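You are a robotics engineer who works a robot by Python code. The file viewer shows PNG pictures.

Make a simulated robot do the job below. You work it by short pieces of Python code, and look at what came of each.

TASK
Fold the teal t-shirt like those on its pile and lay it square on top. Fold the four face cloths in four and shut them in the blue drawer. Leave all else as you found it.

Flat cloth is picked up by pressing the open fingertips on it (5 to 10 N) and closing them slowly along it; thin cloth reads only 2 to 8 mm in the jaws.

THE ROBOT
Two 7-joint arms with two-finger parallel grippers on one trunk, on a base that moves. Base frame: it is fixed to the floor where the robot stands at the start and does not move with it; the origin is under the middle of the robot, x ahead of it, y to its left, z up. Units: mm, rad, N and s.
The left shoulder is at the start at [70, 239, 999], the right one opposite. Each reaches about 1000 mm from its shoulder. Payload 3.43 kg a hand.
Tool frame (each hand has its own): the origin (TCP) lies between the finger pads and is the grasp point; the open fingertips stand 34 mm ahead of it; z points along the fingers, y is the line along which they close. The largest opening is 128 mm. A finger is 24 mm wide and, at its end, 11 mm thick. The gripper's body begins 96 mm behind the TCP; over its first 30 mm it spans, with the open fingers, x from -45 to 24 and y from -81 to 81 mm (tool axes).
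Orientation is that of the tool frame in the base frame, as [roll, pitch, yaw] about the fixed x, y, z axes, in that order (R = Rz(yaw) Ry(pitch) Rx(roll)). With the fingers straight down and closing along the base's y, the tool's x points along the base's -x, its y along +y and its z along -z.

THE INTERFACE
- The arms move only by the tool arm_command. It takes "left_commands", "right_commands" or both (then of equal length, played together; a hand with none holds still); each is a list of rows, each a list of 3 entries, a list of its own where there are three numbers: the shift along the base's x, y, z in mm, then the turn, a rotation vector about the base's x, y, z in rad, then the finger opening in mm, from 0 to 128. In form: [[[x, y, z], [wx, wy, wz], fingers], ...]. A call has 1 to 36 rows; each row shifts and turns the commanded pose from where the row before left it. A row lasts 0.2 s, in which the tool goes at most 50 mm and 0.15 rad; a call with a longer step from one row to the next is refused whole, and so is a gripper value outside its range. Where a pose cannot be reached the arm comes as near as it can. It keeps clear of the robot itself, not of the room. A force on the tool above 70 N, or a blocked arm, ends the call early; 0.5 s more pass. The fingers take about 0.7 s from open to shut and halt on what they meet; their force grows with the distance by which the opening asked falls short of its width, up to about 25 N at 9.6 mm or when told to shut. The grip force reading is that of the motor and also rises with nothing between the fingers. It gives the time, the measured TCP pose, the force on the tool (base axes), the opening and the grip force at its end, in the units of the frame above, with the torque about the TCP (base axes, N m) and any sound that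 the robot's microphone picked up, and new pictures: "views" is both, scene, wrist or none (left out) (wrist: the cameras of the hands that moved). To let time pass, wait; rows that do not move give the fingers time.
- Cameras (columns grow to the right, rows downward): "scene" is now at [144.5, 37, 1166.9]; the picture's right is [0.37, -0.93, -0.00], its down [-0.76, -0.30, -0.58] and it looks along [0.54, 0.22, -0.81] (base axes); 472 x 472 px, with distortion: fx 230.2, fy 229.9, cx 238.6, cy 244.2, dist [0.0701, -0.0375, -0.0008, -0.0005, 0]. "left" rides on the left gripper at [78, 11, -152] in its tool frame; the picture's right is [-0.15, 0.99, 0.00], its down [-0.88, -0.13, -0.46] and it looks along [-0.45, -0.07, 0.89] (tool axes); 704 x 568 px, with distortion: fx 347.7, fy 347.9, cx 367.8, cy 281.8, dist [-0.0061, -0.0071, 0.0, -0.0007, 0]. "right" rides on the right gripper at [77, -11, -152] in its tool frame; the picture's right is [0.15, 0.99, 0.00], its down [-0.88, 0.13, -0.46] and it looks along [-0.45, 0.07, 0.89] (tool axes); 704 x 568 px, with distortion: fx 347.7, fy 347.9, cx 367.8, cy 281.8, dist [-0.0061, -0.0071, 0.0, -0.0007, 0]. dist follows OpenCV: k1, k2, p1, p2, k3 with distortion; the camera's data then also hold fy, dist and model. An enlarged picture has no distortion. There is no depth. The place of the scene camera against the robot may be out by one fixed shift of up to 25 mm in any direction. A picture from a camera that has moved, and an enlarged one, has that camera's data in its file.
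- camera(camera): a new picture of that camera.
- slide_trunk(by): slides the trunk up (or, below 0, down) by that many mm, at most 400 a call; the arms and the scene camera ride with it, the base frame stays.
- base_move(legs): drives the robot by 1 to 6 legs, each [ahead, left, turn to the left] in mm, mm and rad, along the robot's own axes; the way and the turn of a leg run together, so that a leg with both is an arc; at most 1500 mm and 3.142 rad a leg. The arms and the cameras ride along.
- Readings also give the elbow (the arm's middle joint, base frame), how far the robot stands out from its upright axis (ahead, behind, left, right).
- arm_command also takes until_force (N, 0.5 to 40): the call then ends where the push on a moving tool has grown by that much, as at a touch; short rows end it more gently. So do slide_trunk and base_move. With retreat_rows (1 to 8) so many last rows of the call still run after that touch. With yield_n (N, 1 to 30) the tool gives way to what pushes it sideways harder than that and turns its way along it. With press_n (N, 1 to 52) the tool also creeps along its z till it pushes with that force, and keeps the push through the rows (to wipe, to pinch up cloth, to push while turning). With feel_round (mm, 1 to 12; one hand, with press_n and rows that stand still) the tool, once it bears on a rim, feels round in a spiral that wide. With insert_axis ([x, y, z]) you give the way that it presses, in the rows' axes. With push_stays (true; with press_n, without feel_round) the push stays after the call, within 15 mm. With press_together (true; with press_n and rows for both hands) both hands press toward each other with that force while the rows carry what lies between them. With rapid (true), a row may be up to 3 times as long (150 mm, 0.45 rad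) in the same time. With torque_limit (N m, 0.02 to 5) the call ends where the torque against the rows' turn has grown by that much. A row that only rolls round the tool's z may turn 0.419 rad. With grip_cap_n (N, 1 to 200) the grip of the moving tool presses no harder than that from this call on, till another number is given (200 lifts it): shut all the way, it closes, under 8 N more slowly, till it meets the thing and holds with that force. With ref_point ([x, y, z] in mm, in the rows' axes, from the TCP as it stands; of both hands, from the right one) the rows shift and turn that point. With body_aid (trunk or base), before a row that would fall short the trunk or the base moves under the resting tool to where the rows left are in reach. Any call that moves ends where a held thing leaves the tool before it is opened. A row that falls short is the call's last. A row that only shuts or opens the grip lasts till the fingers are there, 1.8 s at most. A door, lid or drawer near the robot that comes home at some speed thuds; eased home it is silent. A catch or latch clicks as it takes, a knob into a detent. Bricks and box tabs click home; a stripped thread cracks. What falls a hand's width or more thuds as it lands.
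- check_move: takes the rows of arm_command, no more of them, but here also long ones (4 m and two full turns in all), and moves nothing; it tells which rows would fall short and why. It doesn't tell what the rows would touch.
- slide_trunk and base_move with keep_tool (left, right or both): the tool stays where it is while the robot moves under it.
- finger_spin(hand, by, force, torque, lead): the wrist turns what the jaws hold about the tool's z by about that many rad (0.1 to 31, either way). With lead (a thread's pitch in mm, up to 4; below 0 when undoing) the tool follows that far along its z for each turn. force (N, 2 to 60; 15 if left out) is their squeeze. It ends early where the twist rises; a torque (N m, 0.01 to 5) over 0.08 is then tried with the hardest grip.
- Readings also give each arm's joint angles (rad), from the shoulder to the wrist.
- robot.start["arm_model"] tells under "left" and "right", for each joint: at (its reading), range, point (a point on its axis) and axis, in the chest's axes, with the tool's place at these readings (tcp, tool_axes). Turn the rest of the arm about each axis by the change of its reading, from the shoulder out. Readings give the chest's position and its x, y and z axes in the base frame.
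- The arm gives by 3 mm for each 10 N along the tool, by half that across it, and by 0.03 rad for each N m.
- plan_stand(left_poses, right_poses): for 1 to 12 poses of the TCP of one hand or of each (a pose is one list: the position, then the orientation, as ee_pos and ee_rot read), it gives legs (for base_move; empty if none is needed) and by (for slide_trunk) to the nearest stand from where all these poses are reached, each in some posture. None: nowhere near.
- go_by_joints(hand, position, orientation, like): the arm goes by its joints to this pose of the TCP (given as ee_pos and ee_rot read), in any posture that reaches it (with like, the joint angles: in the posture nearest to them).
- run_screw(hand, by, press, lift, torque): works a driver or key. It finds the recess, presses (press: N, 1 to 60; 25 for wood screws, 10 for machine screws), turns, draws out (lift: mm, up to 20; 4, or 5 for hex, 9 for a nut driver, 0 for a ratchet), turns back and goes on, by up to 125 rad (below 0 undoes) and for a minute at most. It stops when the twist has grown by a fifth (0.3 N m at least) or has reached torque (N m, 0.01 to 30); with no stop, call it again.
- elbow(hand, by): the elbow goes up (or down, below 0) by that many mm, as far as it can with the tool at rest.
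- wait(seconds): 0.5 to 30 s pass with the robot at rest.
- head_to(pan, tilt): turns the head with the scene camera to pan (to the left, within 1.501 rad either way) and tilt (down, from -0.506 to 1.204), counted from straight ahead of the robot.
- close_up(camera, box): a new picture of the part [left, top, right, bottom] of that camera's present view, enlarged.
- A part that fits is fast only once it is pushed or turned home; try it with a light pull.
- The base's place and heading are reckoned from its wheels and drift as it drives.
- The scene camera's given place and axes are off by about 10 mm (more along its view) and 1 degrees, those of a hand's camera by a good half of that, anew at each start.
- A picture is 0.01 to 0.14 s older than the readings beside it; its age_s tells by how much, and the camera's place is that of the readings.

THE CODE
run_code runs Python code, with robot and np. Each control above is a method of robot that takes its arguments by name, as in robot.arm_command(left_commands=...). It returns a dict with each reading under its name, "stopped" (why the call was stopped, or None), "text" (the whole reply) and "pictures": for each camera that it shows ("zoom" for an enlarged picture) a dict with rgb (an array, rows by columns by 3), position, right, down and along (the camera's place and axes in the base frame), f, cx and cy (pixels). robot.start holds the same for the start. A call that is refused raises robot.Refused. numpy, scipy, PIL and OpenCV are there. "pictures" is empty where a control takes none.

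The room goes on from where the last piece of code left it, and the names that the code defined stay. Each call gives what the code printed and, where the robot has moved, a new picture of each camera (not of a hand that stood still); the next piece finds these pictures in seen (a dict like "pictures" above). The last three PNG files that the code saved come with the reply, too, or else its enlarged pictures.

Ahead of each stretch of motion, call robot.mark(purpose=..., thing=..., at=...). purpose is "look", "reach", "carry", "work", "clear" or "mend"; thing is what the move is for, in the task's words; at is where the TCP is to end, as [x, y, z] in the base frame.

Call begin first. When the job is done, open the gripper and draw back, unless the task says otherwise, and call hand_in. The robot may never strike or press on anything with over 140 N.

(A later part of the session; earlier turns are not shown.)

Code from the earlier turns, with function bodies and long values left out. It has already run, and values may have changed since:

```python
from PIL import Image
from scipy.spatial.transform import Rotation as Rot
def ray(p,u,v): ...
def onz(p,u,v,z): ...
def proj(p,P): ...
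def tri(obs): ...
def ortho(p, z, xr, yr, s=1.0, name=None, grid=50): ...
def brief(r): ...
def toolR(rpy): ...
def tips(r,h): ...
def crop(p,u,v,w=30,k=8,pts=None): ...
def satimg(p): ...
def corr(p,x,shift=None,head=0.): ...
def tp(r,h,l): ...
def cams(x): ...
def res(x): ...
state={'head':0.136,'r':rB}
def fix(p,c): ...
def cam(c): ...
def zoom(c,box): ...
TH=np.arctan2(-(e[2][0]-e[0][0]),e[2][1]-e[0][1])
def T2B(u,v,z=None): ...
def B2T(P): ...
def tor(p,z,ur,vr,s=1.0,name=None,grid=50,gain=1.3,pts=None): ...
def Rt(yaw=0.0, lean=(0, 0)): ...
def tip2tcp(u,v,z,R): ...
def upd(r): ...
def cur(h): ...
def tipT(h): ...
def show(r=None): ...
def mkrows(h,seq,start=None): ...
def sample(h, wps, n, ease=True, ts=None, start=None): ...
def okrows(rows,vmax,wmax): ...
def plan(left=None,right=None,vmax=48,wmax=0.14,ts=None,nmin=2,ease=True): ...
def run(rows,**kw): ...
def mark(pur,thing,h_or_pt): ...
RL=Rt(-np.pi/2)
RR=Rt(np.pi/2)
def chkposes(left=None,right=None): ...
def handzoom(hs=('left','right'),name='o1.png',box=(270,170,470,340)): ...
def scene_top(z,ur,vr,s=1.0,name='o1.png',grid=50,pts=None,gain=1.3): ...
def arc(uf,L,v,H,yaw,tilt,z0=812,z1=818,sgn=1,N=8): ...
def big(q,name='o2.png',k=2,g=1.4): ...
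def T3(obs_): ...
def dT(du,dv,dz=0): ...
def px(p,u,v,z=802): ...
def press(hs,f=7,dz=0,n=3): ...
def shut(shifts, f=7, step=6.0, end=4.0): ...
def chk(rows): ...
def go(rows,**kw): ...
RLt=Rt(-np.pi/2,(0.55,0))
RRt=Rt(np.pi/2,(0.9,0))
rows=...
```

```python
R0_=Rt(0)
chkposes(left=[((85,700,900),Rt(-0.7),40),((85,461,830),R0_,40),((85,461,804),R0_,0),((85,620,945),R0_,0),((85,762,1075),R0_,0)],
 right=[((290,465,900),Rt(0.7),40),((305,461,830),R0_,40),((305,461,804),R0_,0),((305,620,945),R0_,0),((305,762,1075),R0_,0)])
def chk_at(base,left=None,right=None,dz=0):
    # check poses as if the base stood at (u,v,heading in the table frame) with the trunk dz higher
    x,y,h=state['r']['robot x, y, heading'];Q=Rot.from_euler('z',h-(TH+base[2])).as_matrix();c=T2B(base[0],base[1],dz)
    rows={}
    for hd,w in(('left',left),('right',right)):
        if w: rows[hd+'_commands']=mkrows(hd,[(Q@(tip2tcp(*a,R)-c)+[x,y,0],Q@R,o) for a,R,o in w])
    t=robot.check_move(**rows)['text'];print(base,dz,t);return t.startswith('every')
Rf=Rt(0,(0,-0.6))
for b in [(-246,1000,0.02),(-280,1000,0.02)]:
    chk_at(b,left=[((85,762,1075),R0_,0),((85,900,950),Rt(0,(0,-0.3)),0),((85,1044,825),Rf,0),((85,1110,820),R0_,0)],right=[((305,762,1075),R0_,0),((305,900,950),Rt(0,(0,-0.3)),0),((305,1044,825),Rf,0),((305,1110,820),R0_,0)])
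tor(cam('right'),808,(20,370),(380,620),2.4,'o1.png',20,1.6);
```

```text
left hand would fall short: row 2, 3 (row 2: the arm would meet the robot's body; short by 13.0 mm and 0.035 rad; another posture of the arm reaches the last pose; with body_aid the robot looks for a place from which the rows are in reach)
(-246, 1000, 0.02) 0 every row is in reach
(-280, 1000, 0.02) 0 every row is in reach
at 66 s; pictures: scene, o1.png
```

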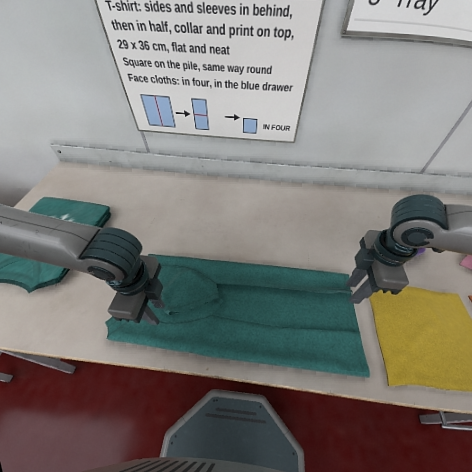

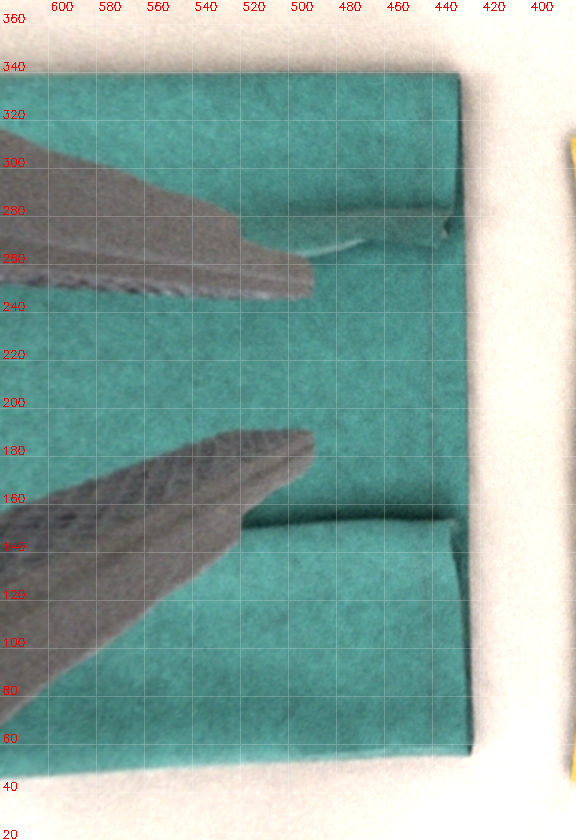

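```python
ok=chk_at((-285,620,0.02),left=[((85,700,900),Rt(-0.7),40),((92,464,830),R0_,40),((92,464,804),R0_,0),((92,620,945),R0_,0),((92,762,1075),R0_,0)],
 right=[((290,465,900),Rt(0.7),40),((305,467,830),R0_,40),((305,467,804),R0_,0),((305,620,945),R0_,0),((305,762,1075),R0_,0)])
assert ok
def drive_to(u,v,hd,**kw):
    x,y,h=state['r']['robot x, y, heading'];d=T2B(u,v)-[x,y];th=TH+hd-h
    a=Rot.from_euler('z',-(h+th/2)).apply([d[0],d[1],0])[:2]
    if abs(th)>1e-3: a=a*(th/2)/np.sin(th/2)
    r=upd(robot.base_move(legs=[[float(a[0]),float(a[1]),float(th)]],**kw));show(r)
    x,y,h=r['robot x, y, heading'];print('base',B2T([x,y]).round(1),round(h-TH,3));return r
mark('reach','teal t-shirt',(92,464,805))
r=drive_to(-285,620,0.022)
rows=plan(left=[((85,640,900),Rt(-0.7),42),((92,475,860),R0_,42),((92,464,835),R0_,42)],right=[((260,400,905),Rt(0.7),42),((302,462,865),R0_,42),((305,467,840),R0_,42)],ts=[1,2,2.4])
r=go(rows)
a=tor(cam('left'),808,(20,200),(390,560),2.6,None,20,1.6);b=tor(cam('right'),808,(220,400),(390,560),2.6,None,20,1.6)
Image.fromarray(np.hstack([a,b])).save('o1.png')
```

```text
(-285, 620, 0.02) 0 every row is in reach
t 68.4 stopped None
  left tip [ 75.5 848.2 869.5] z-axis [ 0.  0. -1.] F [0.1, -0.5, 0.6] M [0.09, 0.02, -0.02] open 30.4 gf 0.1 q [ 1.31  0.88 -1.85  2.45  1.08 -1.41  0.04]
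  right tip [185.6 354.1 900.1] z-axis [-0. -0. -1.] F [0.2, -0.3, 0.1] M [0.05, 0.01, 0.01] open 35.3 gf 0.1 q [ 1.32  0.99 -1.65  2.21  1.28 -1.43 -0.3 ]
base [-283.8  617.8] 0.028
rows 18 every row is in reach
t 72.6 stopped None
  left tip [ 92.1 463.3 834.9] z-axis [ 0.  0. -1.] F [0.6, -0.6, 0.8] M [0.12, 0.11, 0.0] open 40.3 gf 0.0 q [ 1.05 -0.09 -1.62  1.79  1.06 -1.68  1.84]
  right tip [304.7 465.8 839.6] z-axis [ 0.  0. -1.] F [-0.2, -0.2, 0.2] M [0.03, -0.05, 0.0] open 42.2 gf 0.0 q [ 1.19  0.61 -1.52  1.74  1.23 -1.46  1.18]
at 73 s; pictures: scene, right, left, o1.png
```

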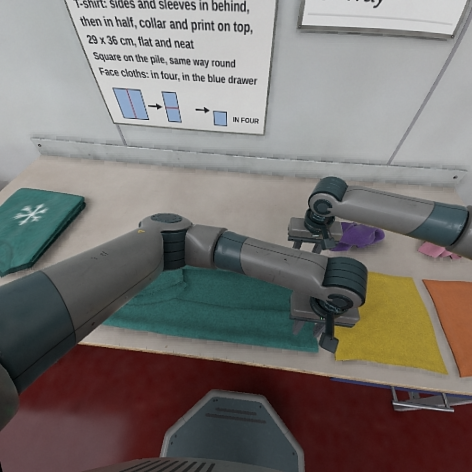

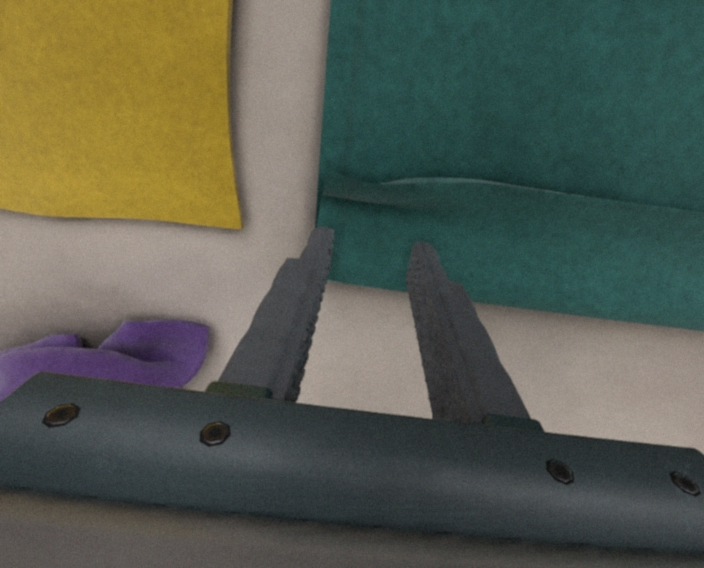

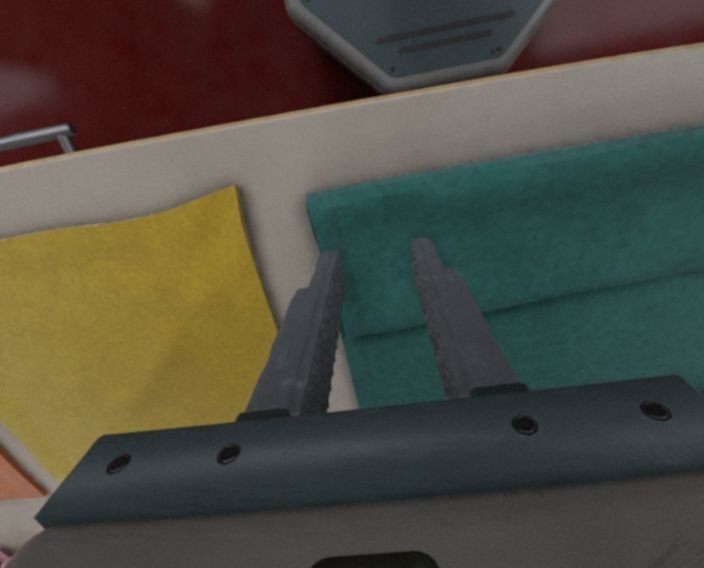

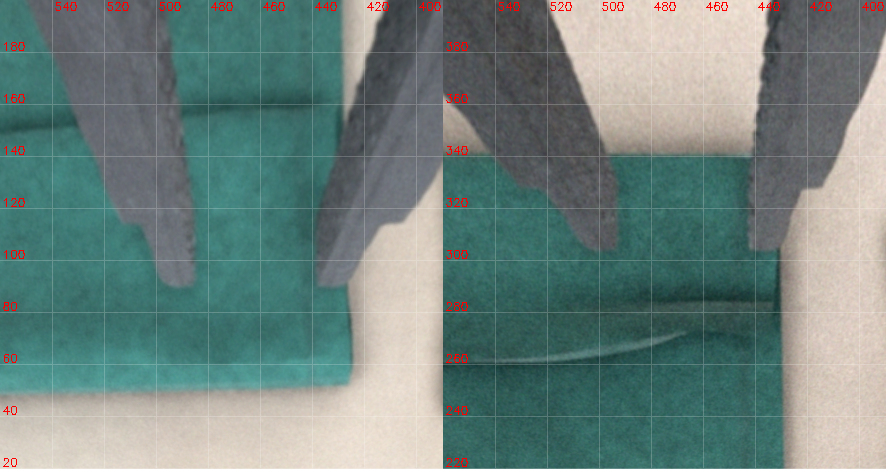

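```python
r=run(plan(left=[((92,463.5,813),R0_,42)],right=[((307,466,813),R0_,42)],vmax=15))
r=press(['left','right'],f=8,dz=5)
r=shut({'left':(0,1),'right':(0,1)},f=8,end=8)
handzoom(box=(270,150,470,330))
```

```text
t 73.5 stopped None
  left tip [ 91.9 463.4 813. ] z-axis [ 0.  0. -1.] F [0.0, -0.5, 0.0] M [0.08, 0.0, 0.02] open 40.3 gf 0.0 q [ 1.02 -0.09 -1.65  1.75  1.03 -1.65  1.82]
  right tip [307.  466.2 813.4] z-axis [ 0.  0. -1.] F [0.0, -0.6, 0.5] M [0.07, -0.02, 0.01] open 42.2 gf 0.0 q [ 1.16  0.59 -1.54  1.7   1.2  -1.41  1.16]
t 74.7 stopped None
  left tip [ 91.9 463.3 804.4] z-axis [ 0. -0. -1.] F [-0.4, 0.6, 9.6] M [-0.02, -0.02, 0.01] open 40.5 gf 0.4 q [ 1.01 -0.09 -1.66  1.74  1.01 -1.63  1.81]
  right tip [307.  466.4 805.1] z-axis [ 0. -0. -1.] F [-0.4, -1.6, 8.7] M [-0.18, -0.04, 0.0] open 42.4 gf 0.4 q [ 1.15  0.58 -1.55  1.68  1.19 -1.4   1.15]
t 76.7 stopped None
  left tip [ 92.2 478.5 805.3] z-axis [ 0.   -0.01 -1.  ] F [0.2, -2.9, 7.4] M [0.02, -0.12, 0.01] open 8.4 gf 21.1 q [ 1.01 -0.04 -1.66  1.79  1.01 -1.63  1.81]
  right tip [307.8 483.1 805. ] z-axis [ 0. -0. -1.] F [0.2, -2.5, 7.7] M [-0.09, -0.04, 0.01] open 8.0 gf 20.5 q [ 1.15  0.55 -1.55  1.67  1.18 -1.41  1.17]
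at 77 s; pictures: scene, right, left, o1.png
```

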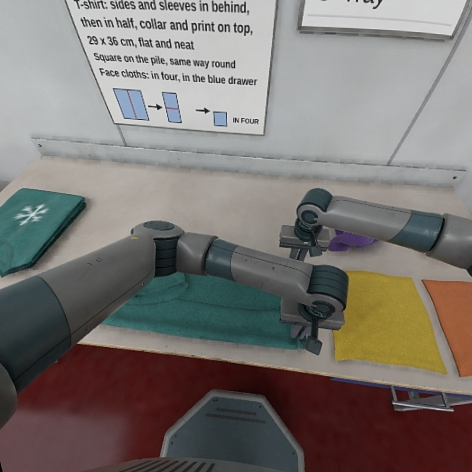

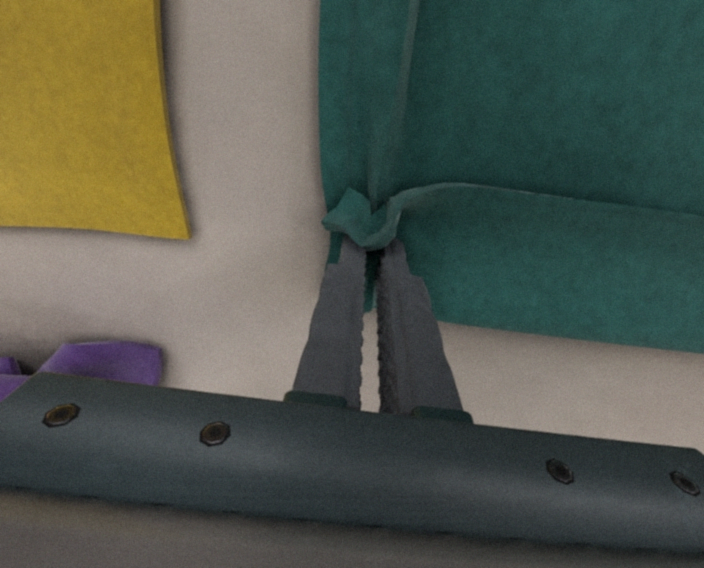

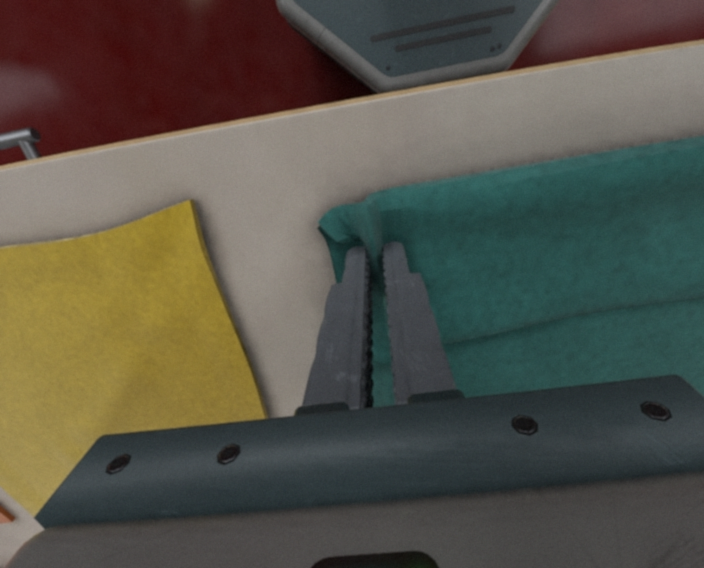

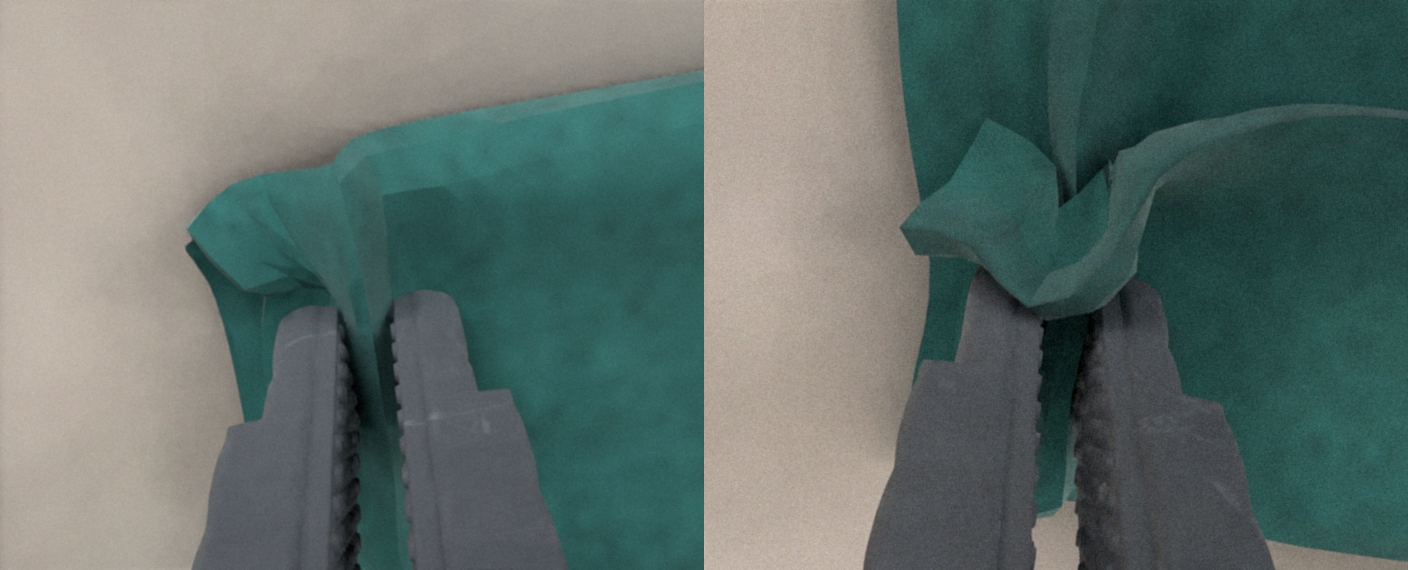

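```python
mark('work','teal t-shirt',(92,762,1070))
Ra=Rt(0,(0,-0.1))
rows=plan(left=[((92,505,860),R0_,0),((92,610,975),R0_,0),((92,762,1066),Ra,0)],right=[((308,509,860),R0_,0),((308,613,975),R0_,0),((308,764,1066),Ra,0)],vmax=36)
r=go(rows)
big(zoom('scene',(60,130,400,400)),'o2.png',2,1.5)
Rf=Rt(0,(0,-0.6))
for b in [(-284,1000,0.028),(-270,1020,0.028)]:
    chk_at(b,left=[((92,762,1066),Ra,0),((92,900,960),Rt(0,(0,-0.3)),0),((92,1044,828),Rf,0),((92,1110,822),R0_,0)],right=[((308,762,1066),Ra,0),((308,900,960),Rt(0,(0,-0.3)),0),((308,1044,828),Rf,0),((308,1110,822),R0_,0)])
```

```text
rows 14 every row is in reach
t 80.9 stopped None
  left tip [  91.8  764.9 1062.5] z-axis [-0.   -0.09 -1.  ] F [0.0, -0.2, 0.4] M [0.06, -0.02, 0.01] open 7.8 gf 19.4 q [ 1.44  0.69 -1.27  2.5   1.66 -1.69  1.77]
  right tip [ 308.   765.7 1062.8] z-axis [ 0.  -0.1 -1. ] F [-0.1, -0.7, -0.2] M [0.15, 0.01, 0.0] open 8.0 gf 21.5 q [ 1.58 -0.1  -1.47  1.28  1.53 -1.76  1.4 ]
(-284, 1000, 0.028) 0 every row is in reach
(-270, 1020, 0.028) 0 every row is in reach
at 82 s; pictures: scene, right, left, o2.png
```

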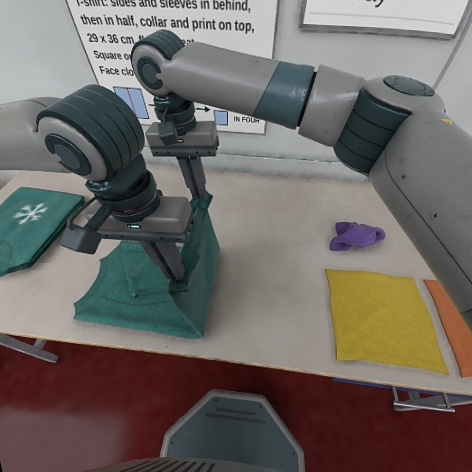

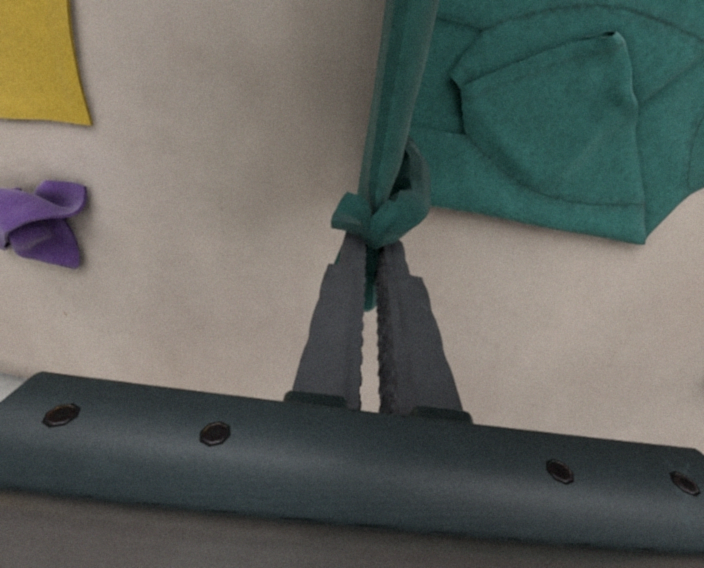

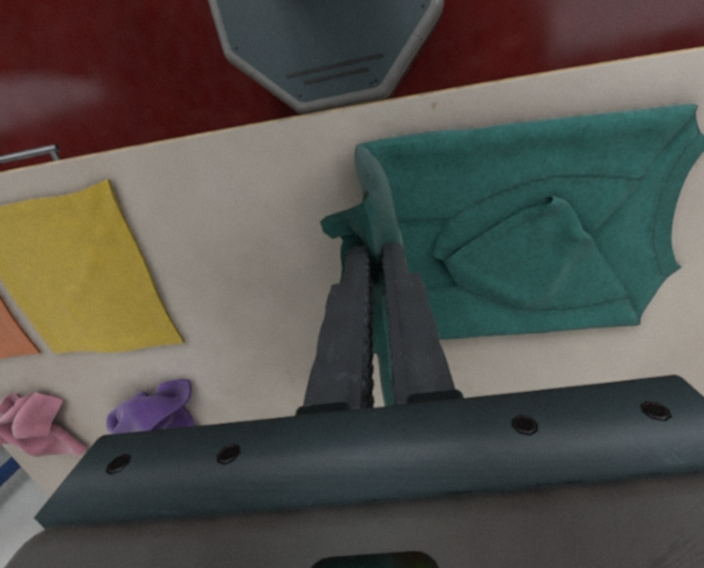

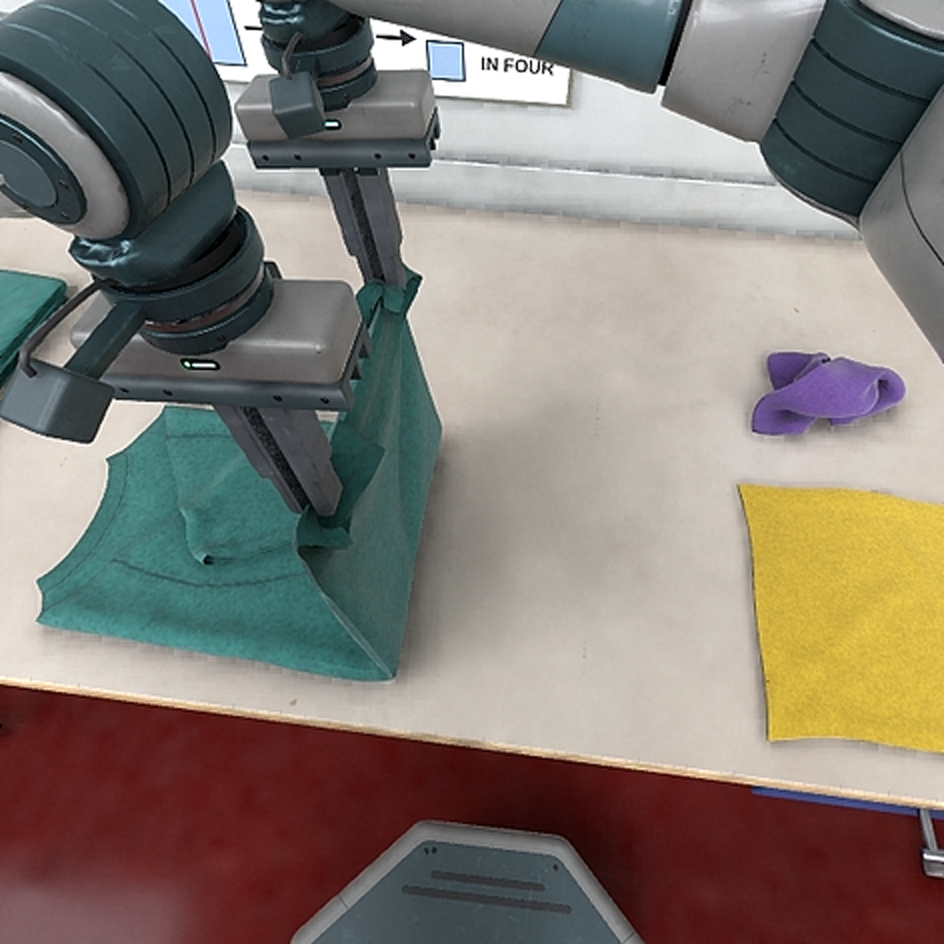

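```python
mark('work','teal t-shirt',(92,1044,828))
r=drive_to(-280,1000,0.028,keep_tool='both')
q=scene_top(804,(0,400),(700,1250),1.8,grid=20)
```

```text
t 89.4 stopped None
  left tip [  94.7  758.8 1062.5] z-axis [-0.   -0.09 -1.  ] F [0.0, -0.1, 0.7] M [0.06, -0.03, 0.0] open 7.8 gf 19.9 q [ 1.51 -0.27 -1.43  1.75  1.5  -1.66  1.98]
  right tip [ 311.3  761.2 1062.3] z-axis [-0.   -0.1  -0.99] F [-0.6, -0.4, -0.3] M [0.06, -0.08, 0.02] open 8.0 gf 21.1 q [ 1.54  0.76 -1.44  1.88  1.54 -1.78  1.14]
base [-279.8  987.1] 0.034
at 90 s; pictures: scene, right, left, o1.png
```

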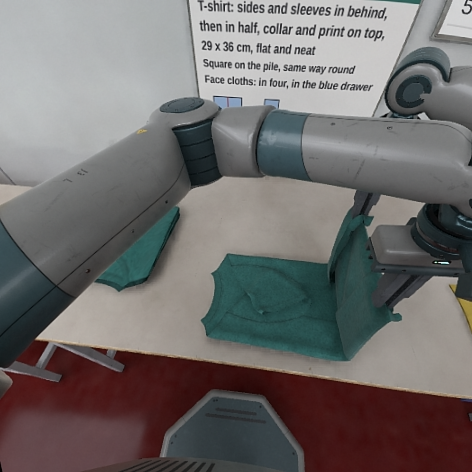

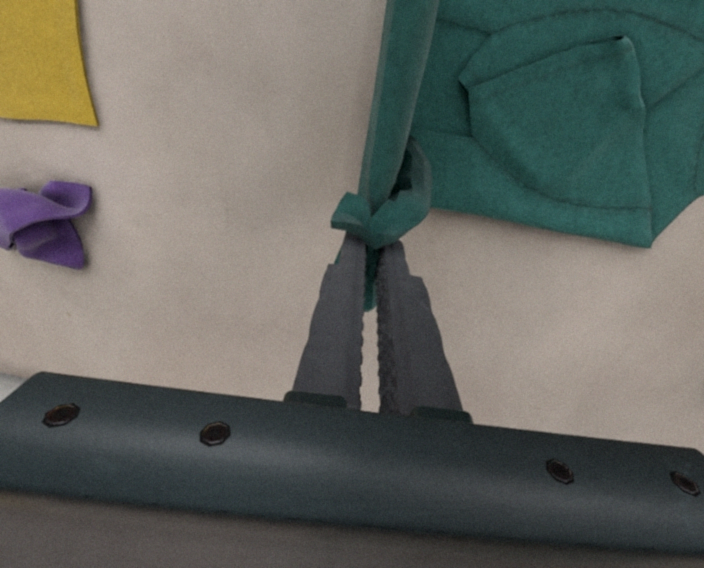

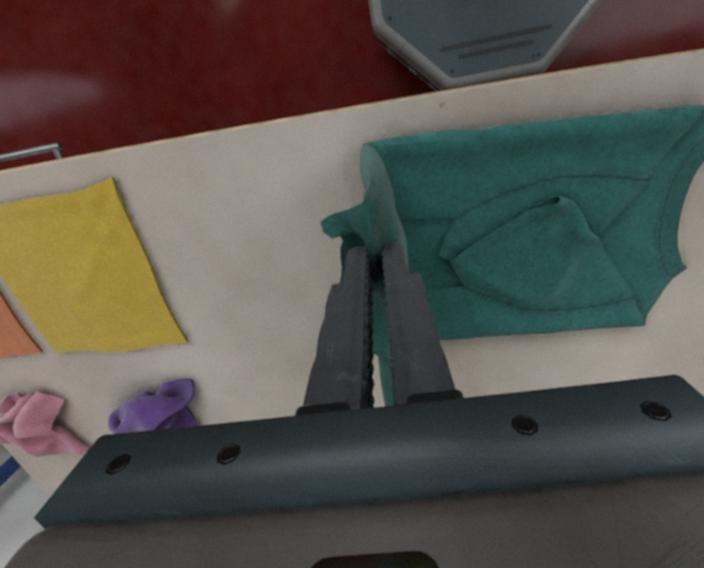

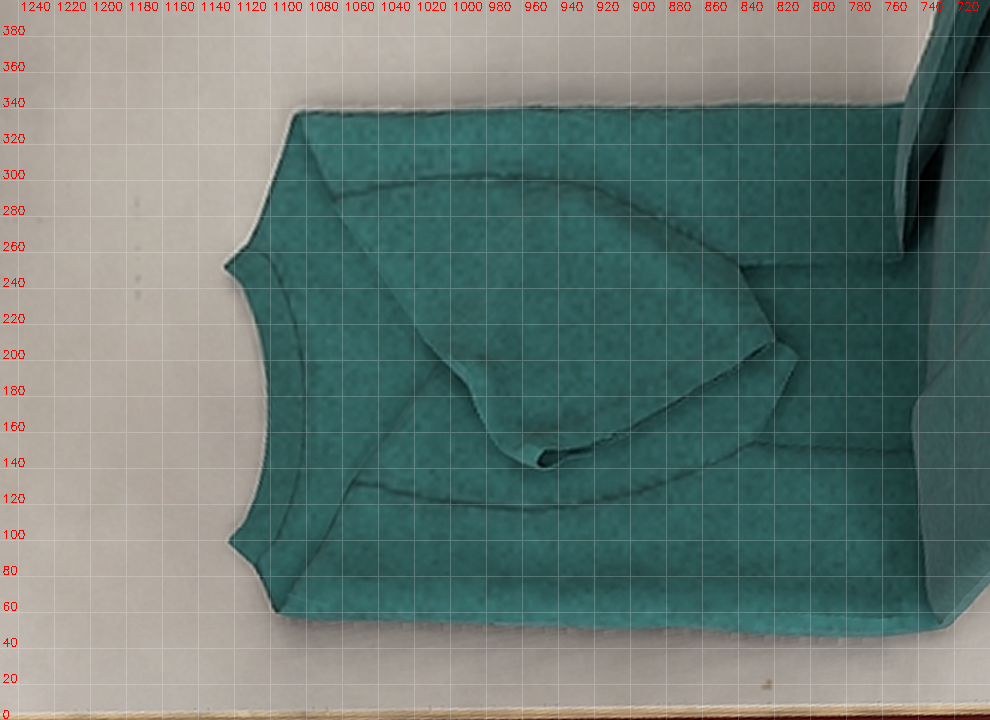

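```python
Rf=Rt(0,(0,-0.65));Rm=Rt(0,(0,-0.35))
rows=plan(left=[((95,900,985),Rm,0),((95,1000,880),Rf,0),((95,1033,830),Rf,0)],right=[((310,900,985),Rm,0),((309,998,880),Rf,0),((308,1030,830),Rf,0)],vmax=32)
r=go(rows)
q=scene_top(815,(0,400),(700,1250),1.8,grid=20)
big(q,'o2.png',2,1.5)
```

```text
rows 15 every row is in reach
t 94.5 stopped None
  left tip [  95.1 1033.5  829.8] z-axis [-0.   -0.61 -0.79] F [-0.1, -0.1, 1.6] M [0.17, 0.01, 0.03] open 7.1 gf 18.0 q [ 0.9   0.79 -1.59  2.24  0.98 -0.84  1.41]
  right tip [ 308.  1030.7  829.6] z-axis [ 0.   -0.61 -0.8 ] F [-0.8, -3.8, 0.1] M [0.47, -0.05, 0.09] open 7.6 gf 19.7 q [ 1.34 -0.27 -2.04  0.94  1.45 -1.74  1.32]
at 96 s; pictures: scene, right, left, o1.png, o2.png
```

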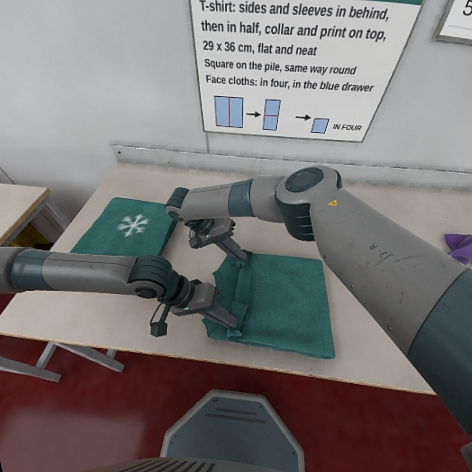

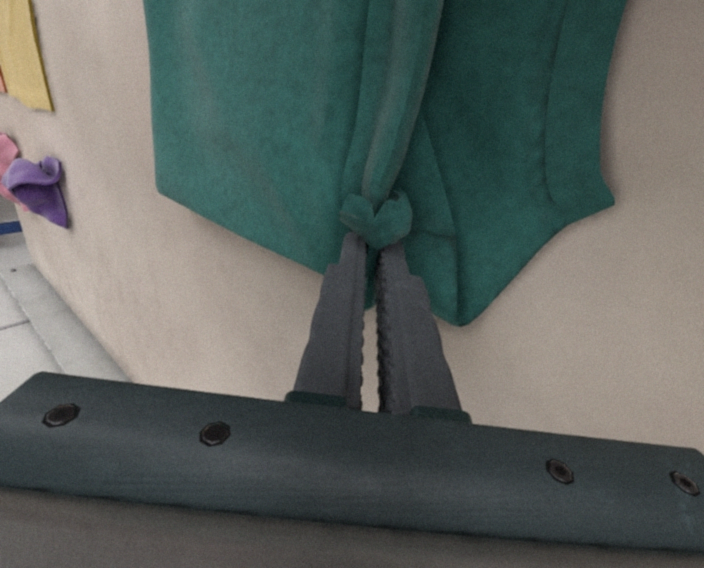

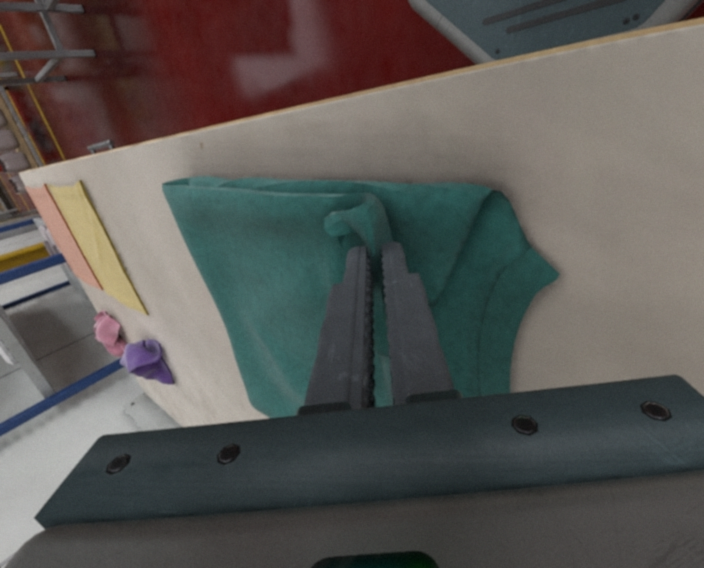

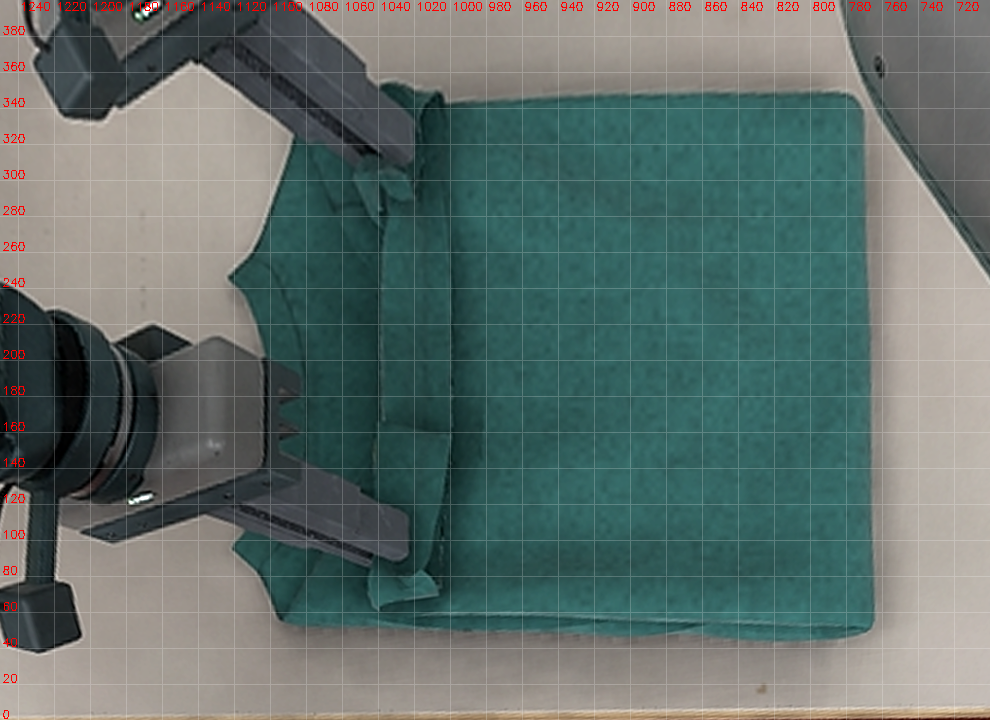

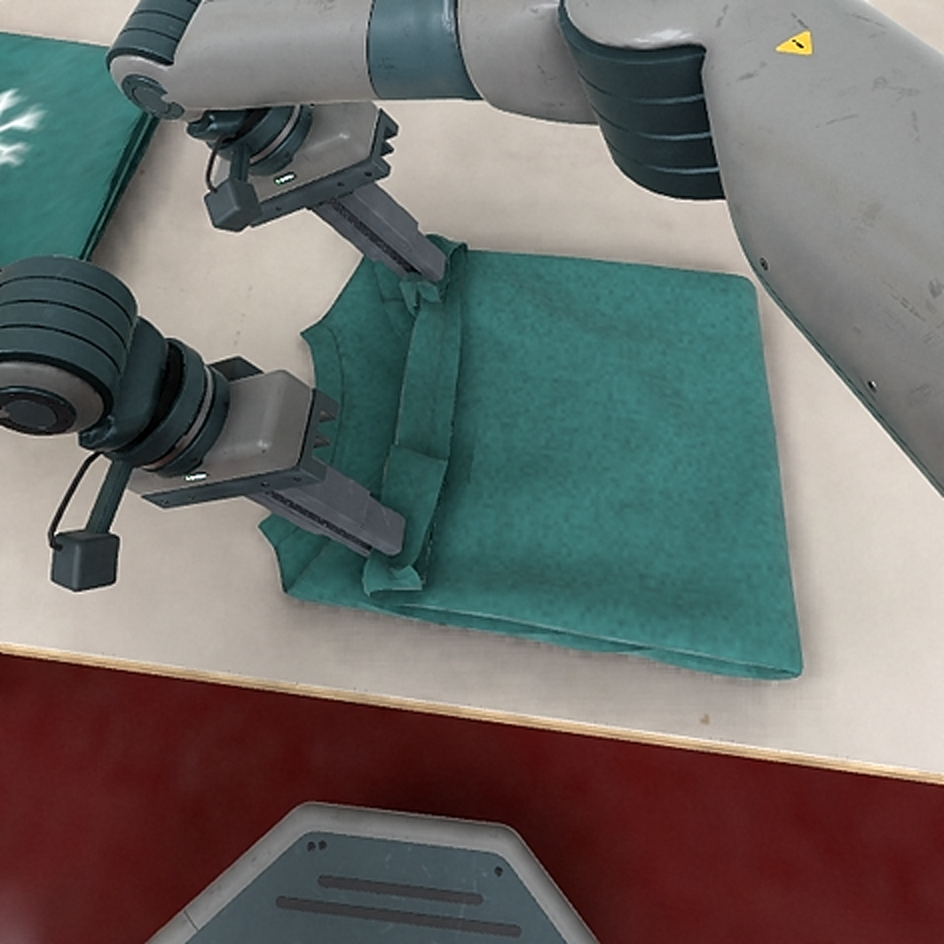

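```python
mark('clear','teal t-shirt',(95,1110,870))
R4=Rt(0,(0,-0.45))
rows=plan(left=[((94,1034,834),R4,36)],right=[((307,1031,834),R4,36)],vmax=5,nmin=3)
r=go(rows)
handzoom(box=(270,130,470,330))
big(zoom('scene',(160,230,300,370)),'o2.png',2,1.6)
```

```text
rows 3 every row is in reach
t 97.2 stopped None
  left tip [  94.1 1034.3  833.7] z-axis [-0.   -0.44 -0.9 ] F [0.0, 0.3, 0.9] M [0.03, 0.02, 0.01] open 36.1 gf 0.0 q [ 0.96  0.68 -1.6   2.29  0.94 -1.12  1.58]
  right tip [ 306.5 1031.3  834.6] z-axis [ 0.   -0.43 -0.9 ] F [-0.5, -2.3, -0.4] M [0.3, -0.05, 0.03] open 36.3 gf 0.0 q [ 1.39 -0.12 -1.94  1.19  1.44 -1.62  1.4 ]
at 97 s; pictures: scene, right, left, o1.png, o2.png
```

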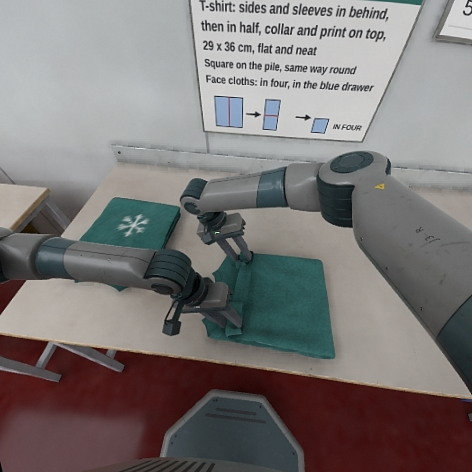

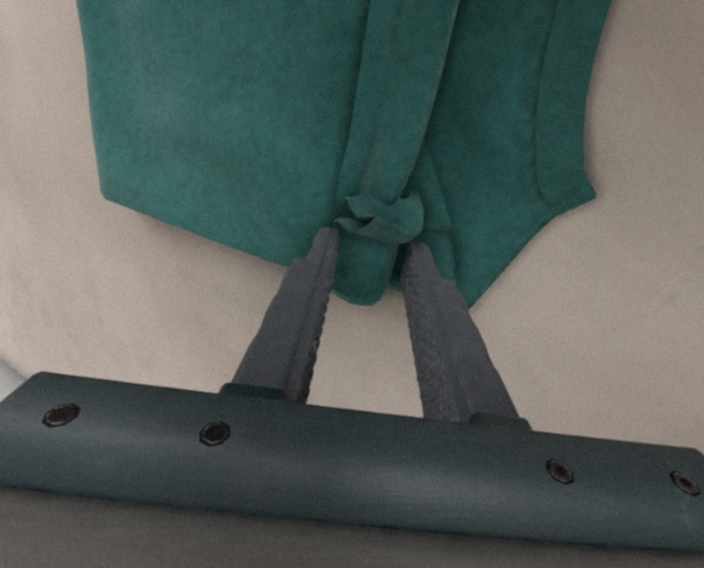

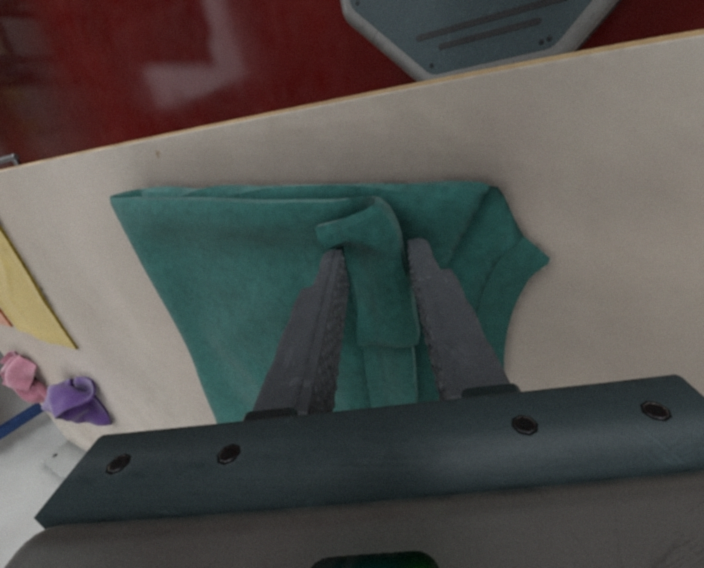

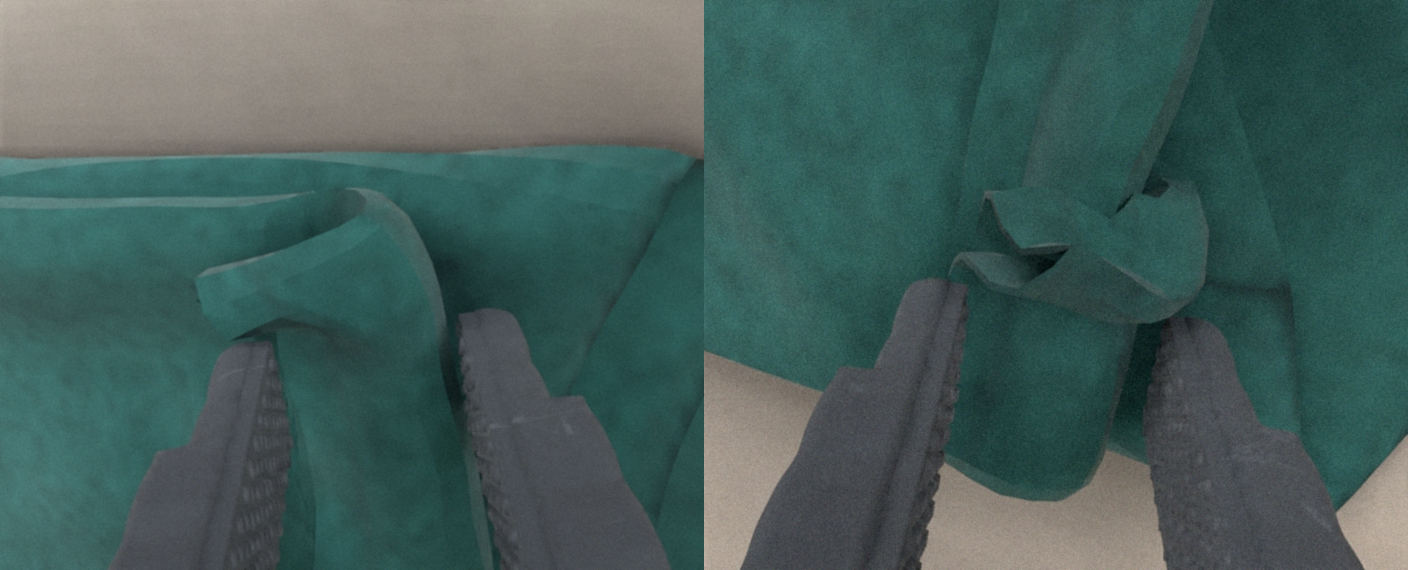

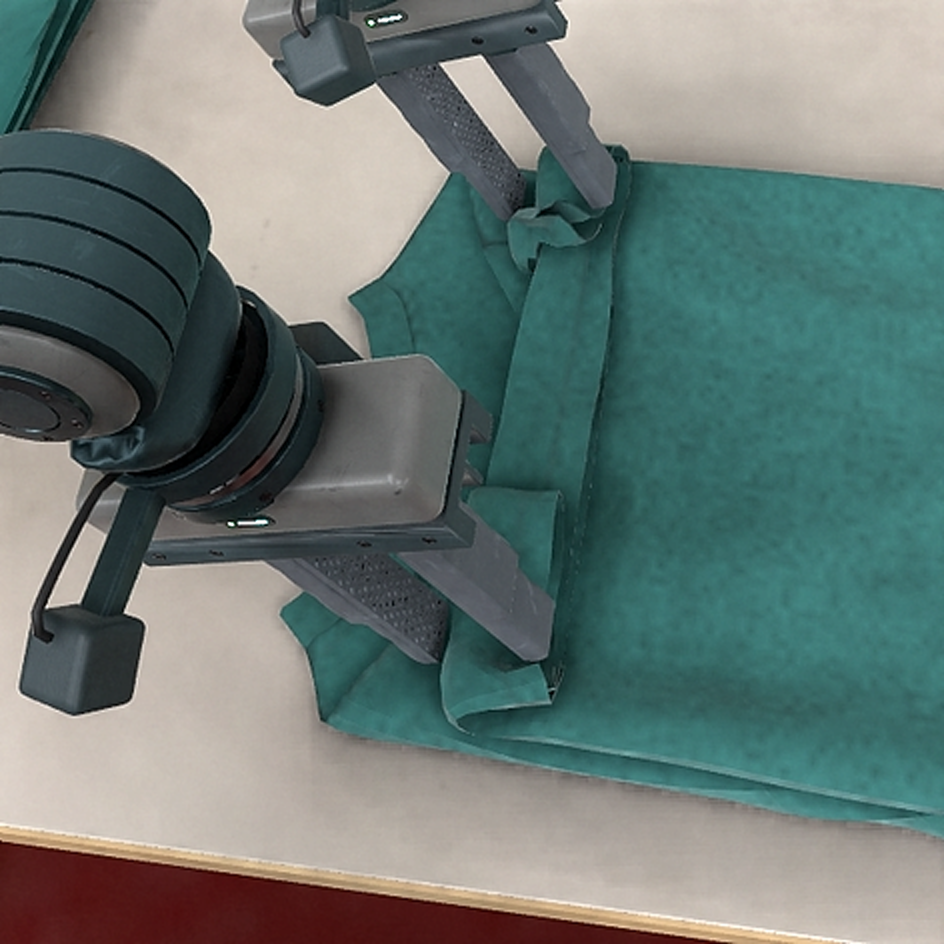

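```python
def unroll(u,v): return [((u,v,838),Rt(0,(0,-0.2)),70),((u,v-1,826),R0_,70),((u,v+45,826),R0_,70),((u,v+85,829),R0_,70),((u,v+90,875),R0_,70)]
mark('work','teal t-shirt',(105,1120,875))
rows=plan(left=unroll(108,1031),right=unroll(300,1029),vmax=18,ts=[1,1.7,3,4.2,5.4],ease=False)
r=go(rows)
q=scene_top(815,(0,400),(700,1250),1.8,grid=20)
big(zoom('scene',(170,230,350,380)),'o2.png',2,1.6)
```

```text
rows 17 every row is in reach
t 101.4 stopped None
  left tip [ 108.8 1120.6  874.9] z-axis [ 0.    0.01 -1.  ] F [-0.3, 0.2, 0.2] M [-0.04, -0.06, 0.0] open 71.2 gf 0.0 q [ 1.2   0.59 -1.66  2.33  1.13 -1.58  1.73]
  right tip [ 300.2 1118.   874.6] z-axis [-0. -0. -1.] F [-0.2, 0.0, -0.2] M [0.01, -0.03, -0.01] open 68.5 gf 0.1 q [ 1.4   0.01 -1.75  1.39  1.44 -1.36  1.44]
at 102 s; pictures: scene, right, left, o1.png, o2.png
```

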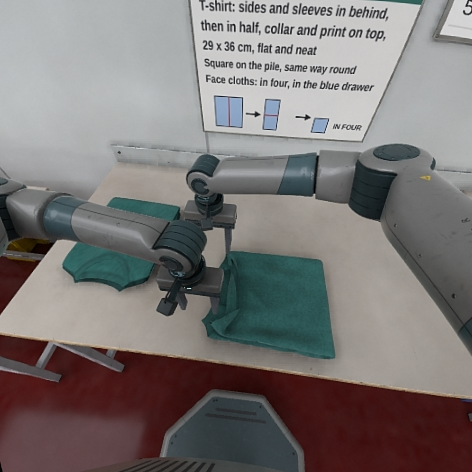

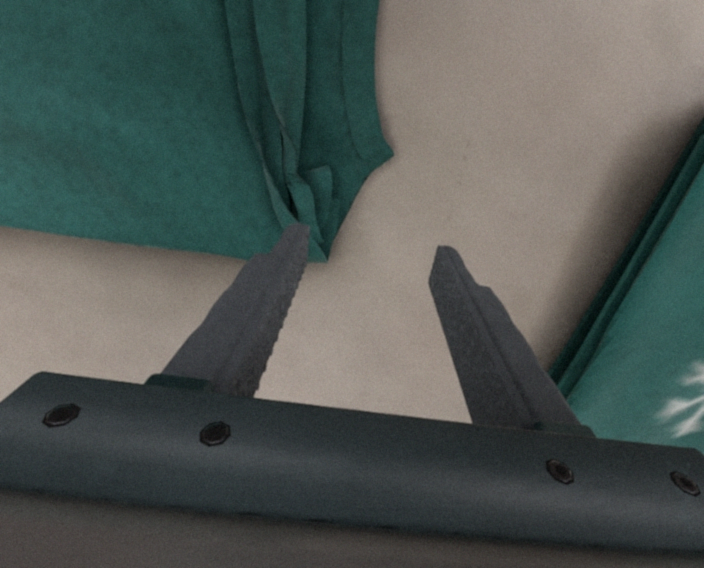

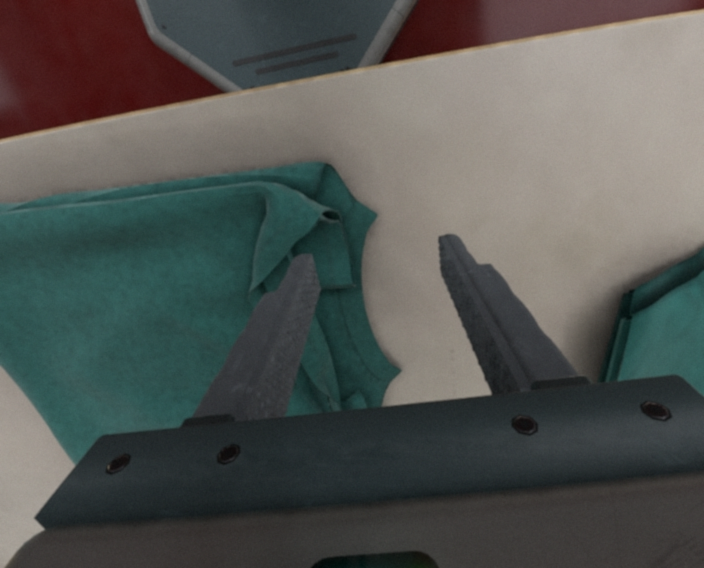

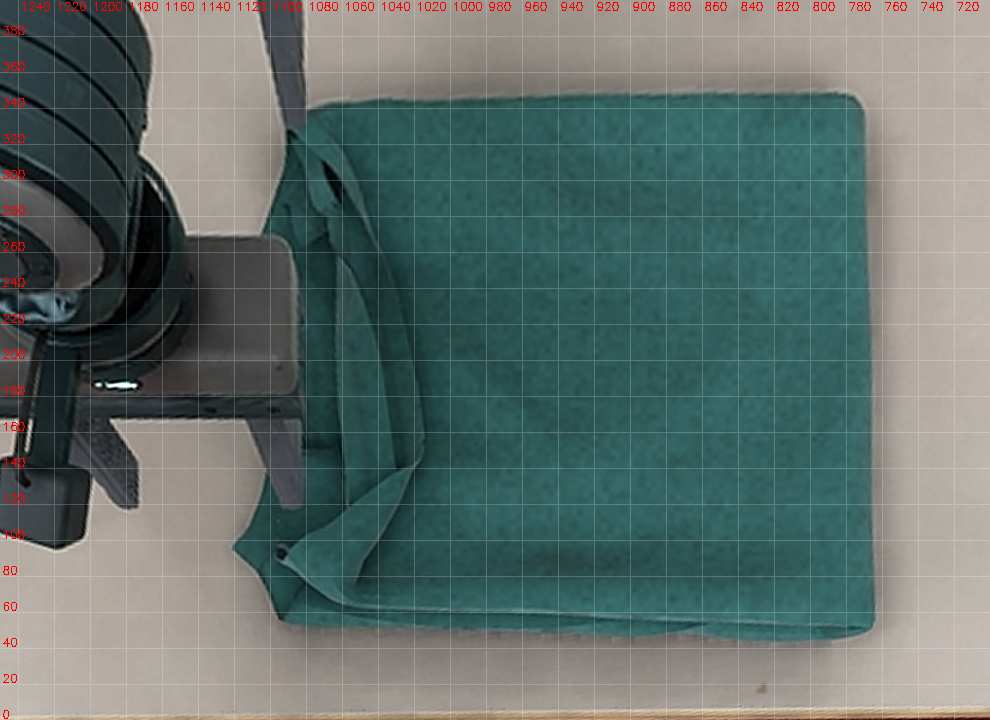

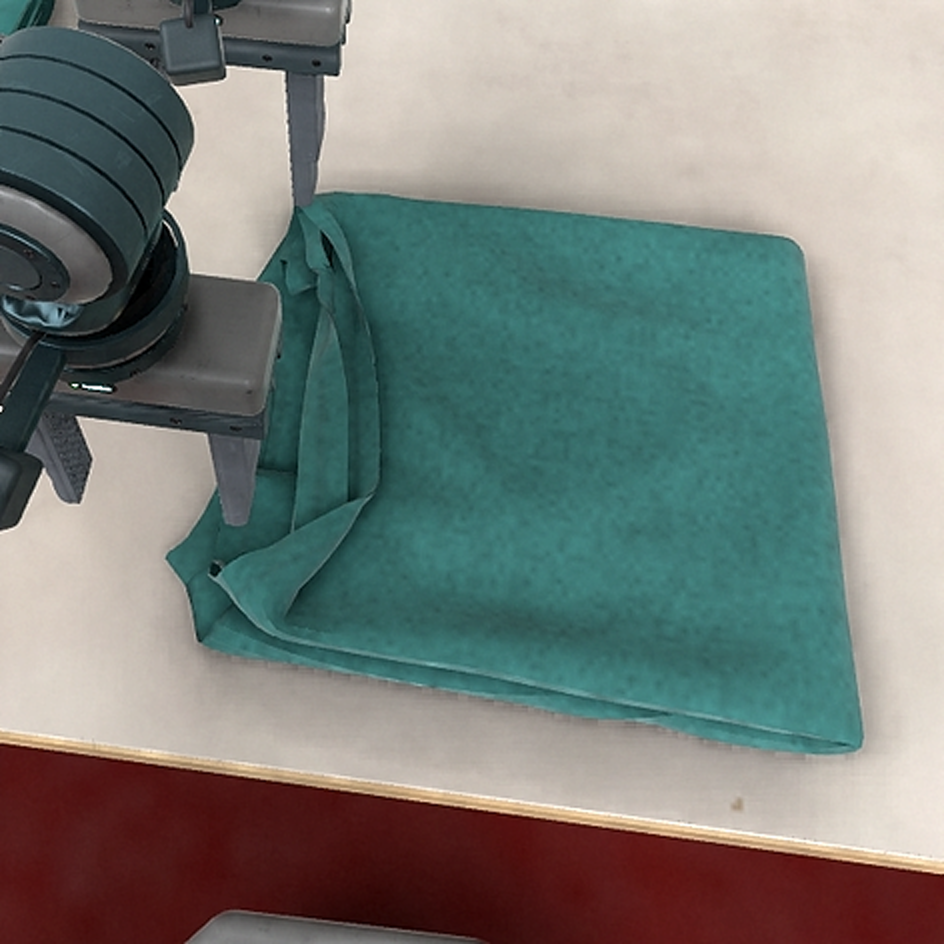

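```python
a=zoom('left',(210,150,410,420));b=zoom('right',(190,0,410,280));c=zoom('scene',(190,240,280,350))
big(a,'o1.png',1.4,1.8);big(b,'o2.png',1.4,1.8);big(c,'o3.png',2,1.8)
print(a['rgb'].shape,b['rgb'].shape,c['rgb'].shape)
```

```text
(570, 704, 3) (570, 704, 3) (472, 472, 3)
at 102 s; pictures: o1.png, o2.png, o3.png
```

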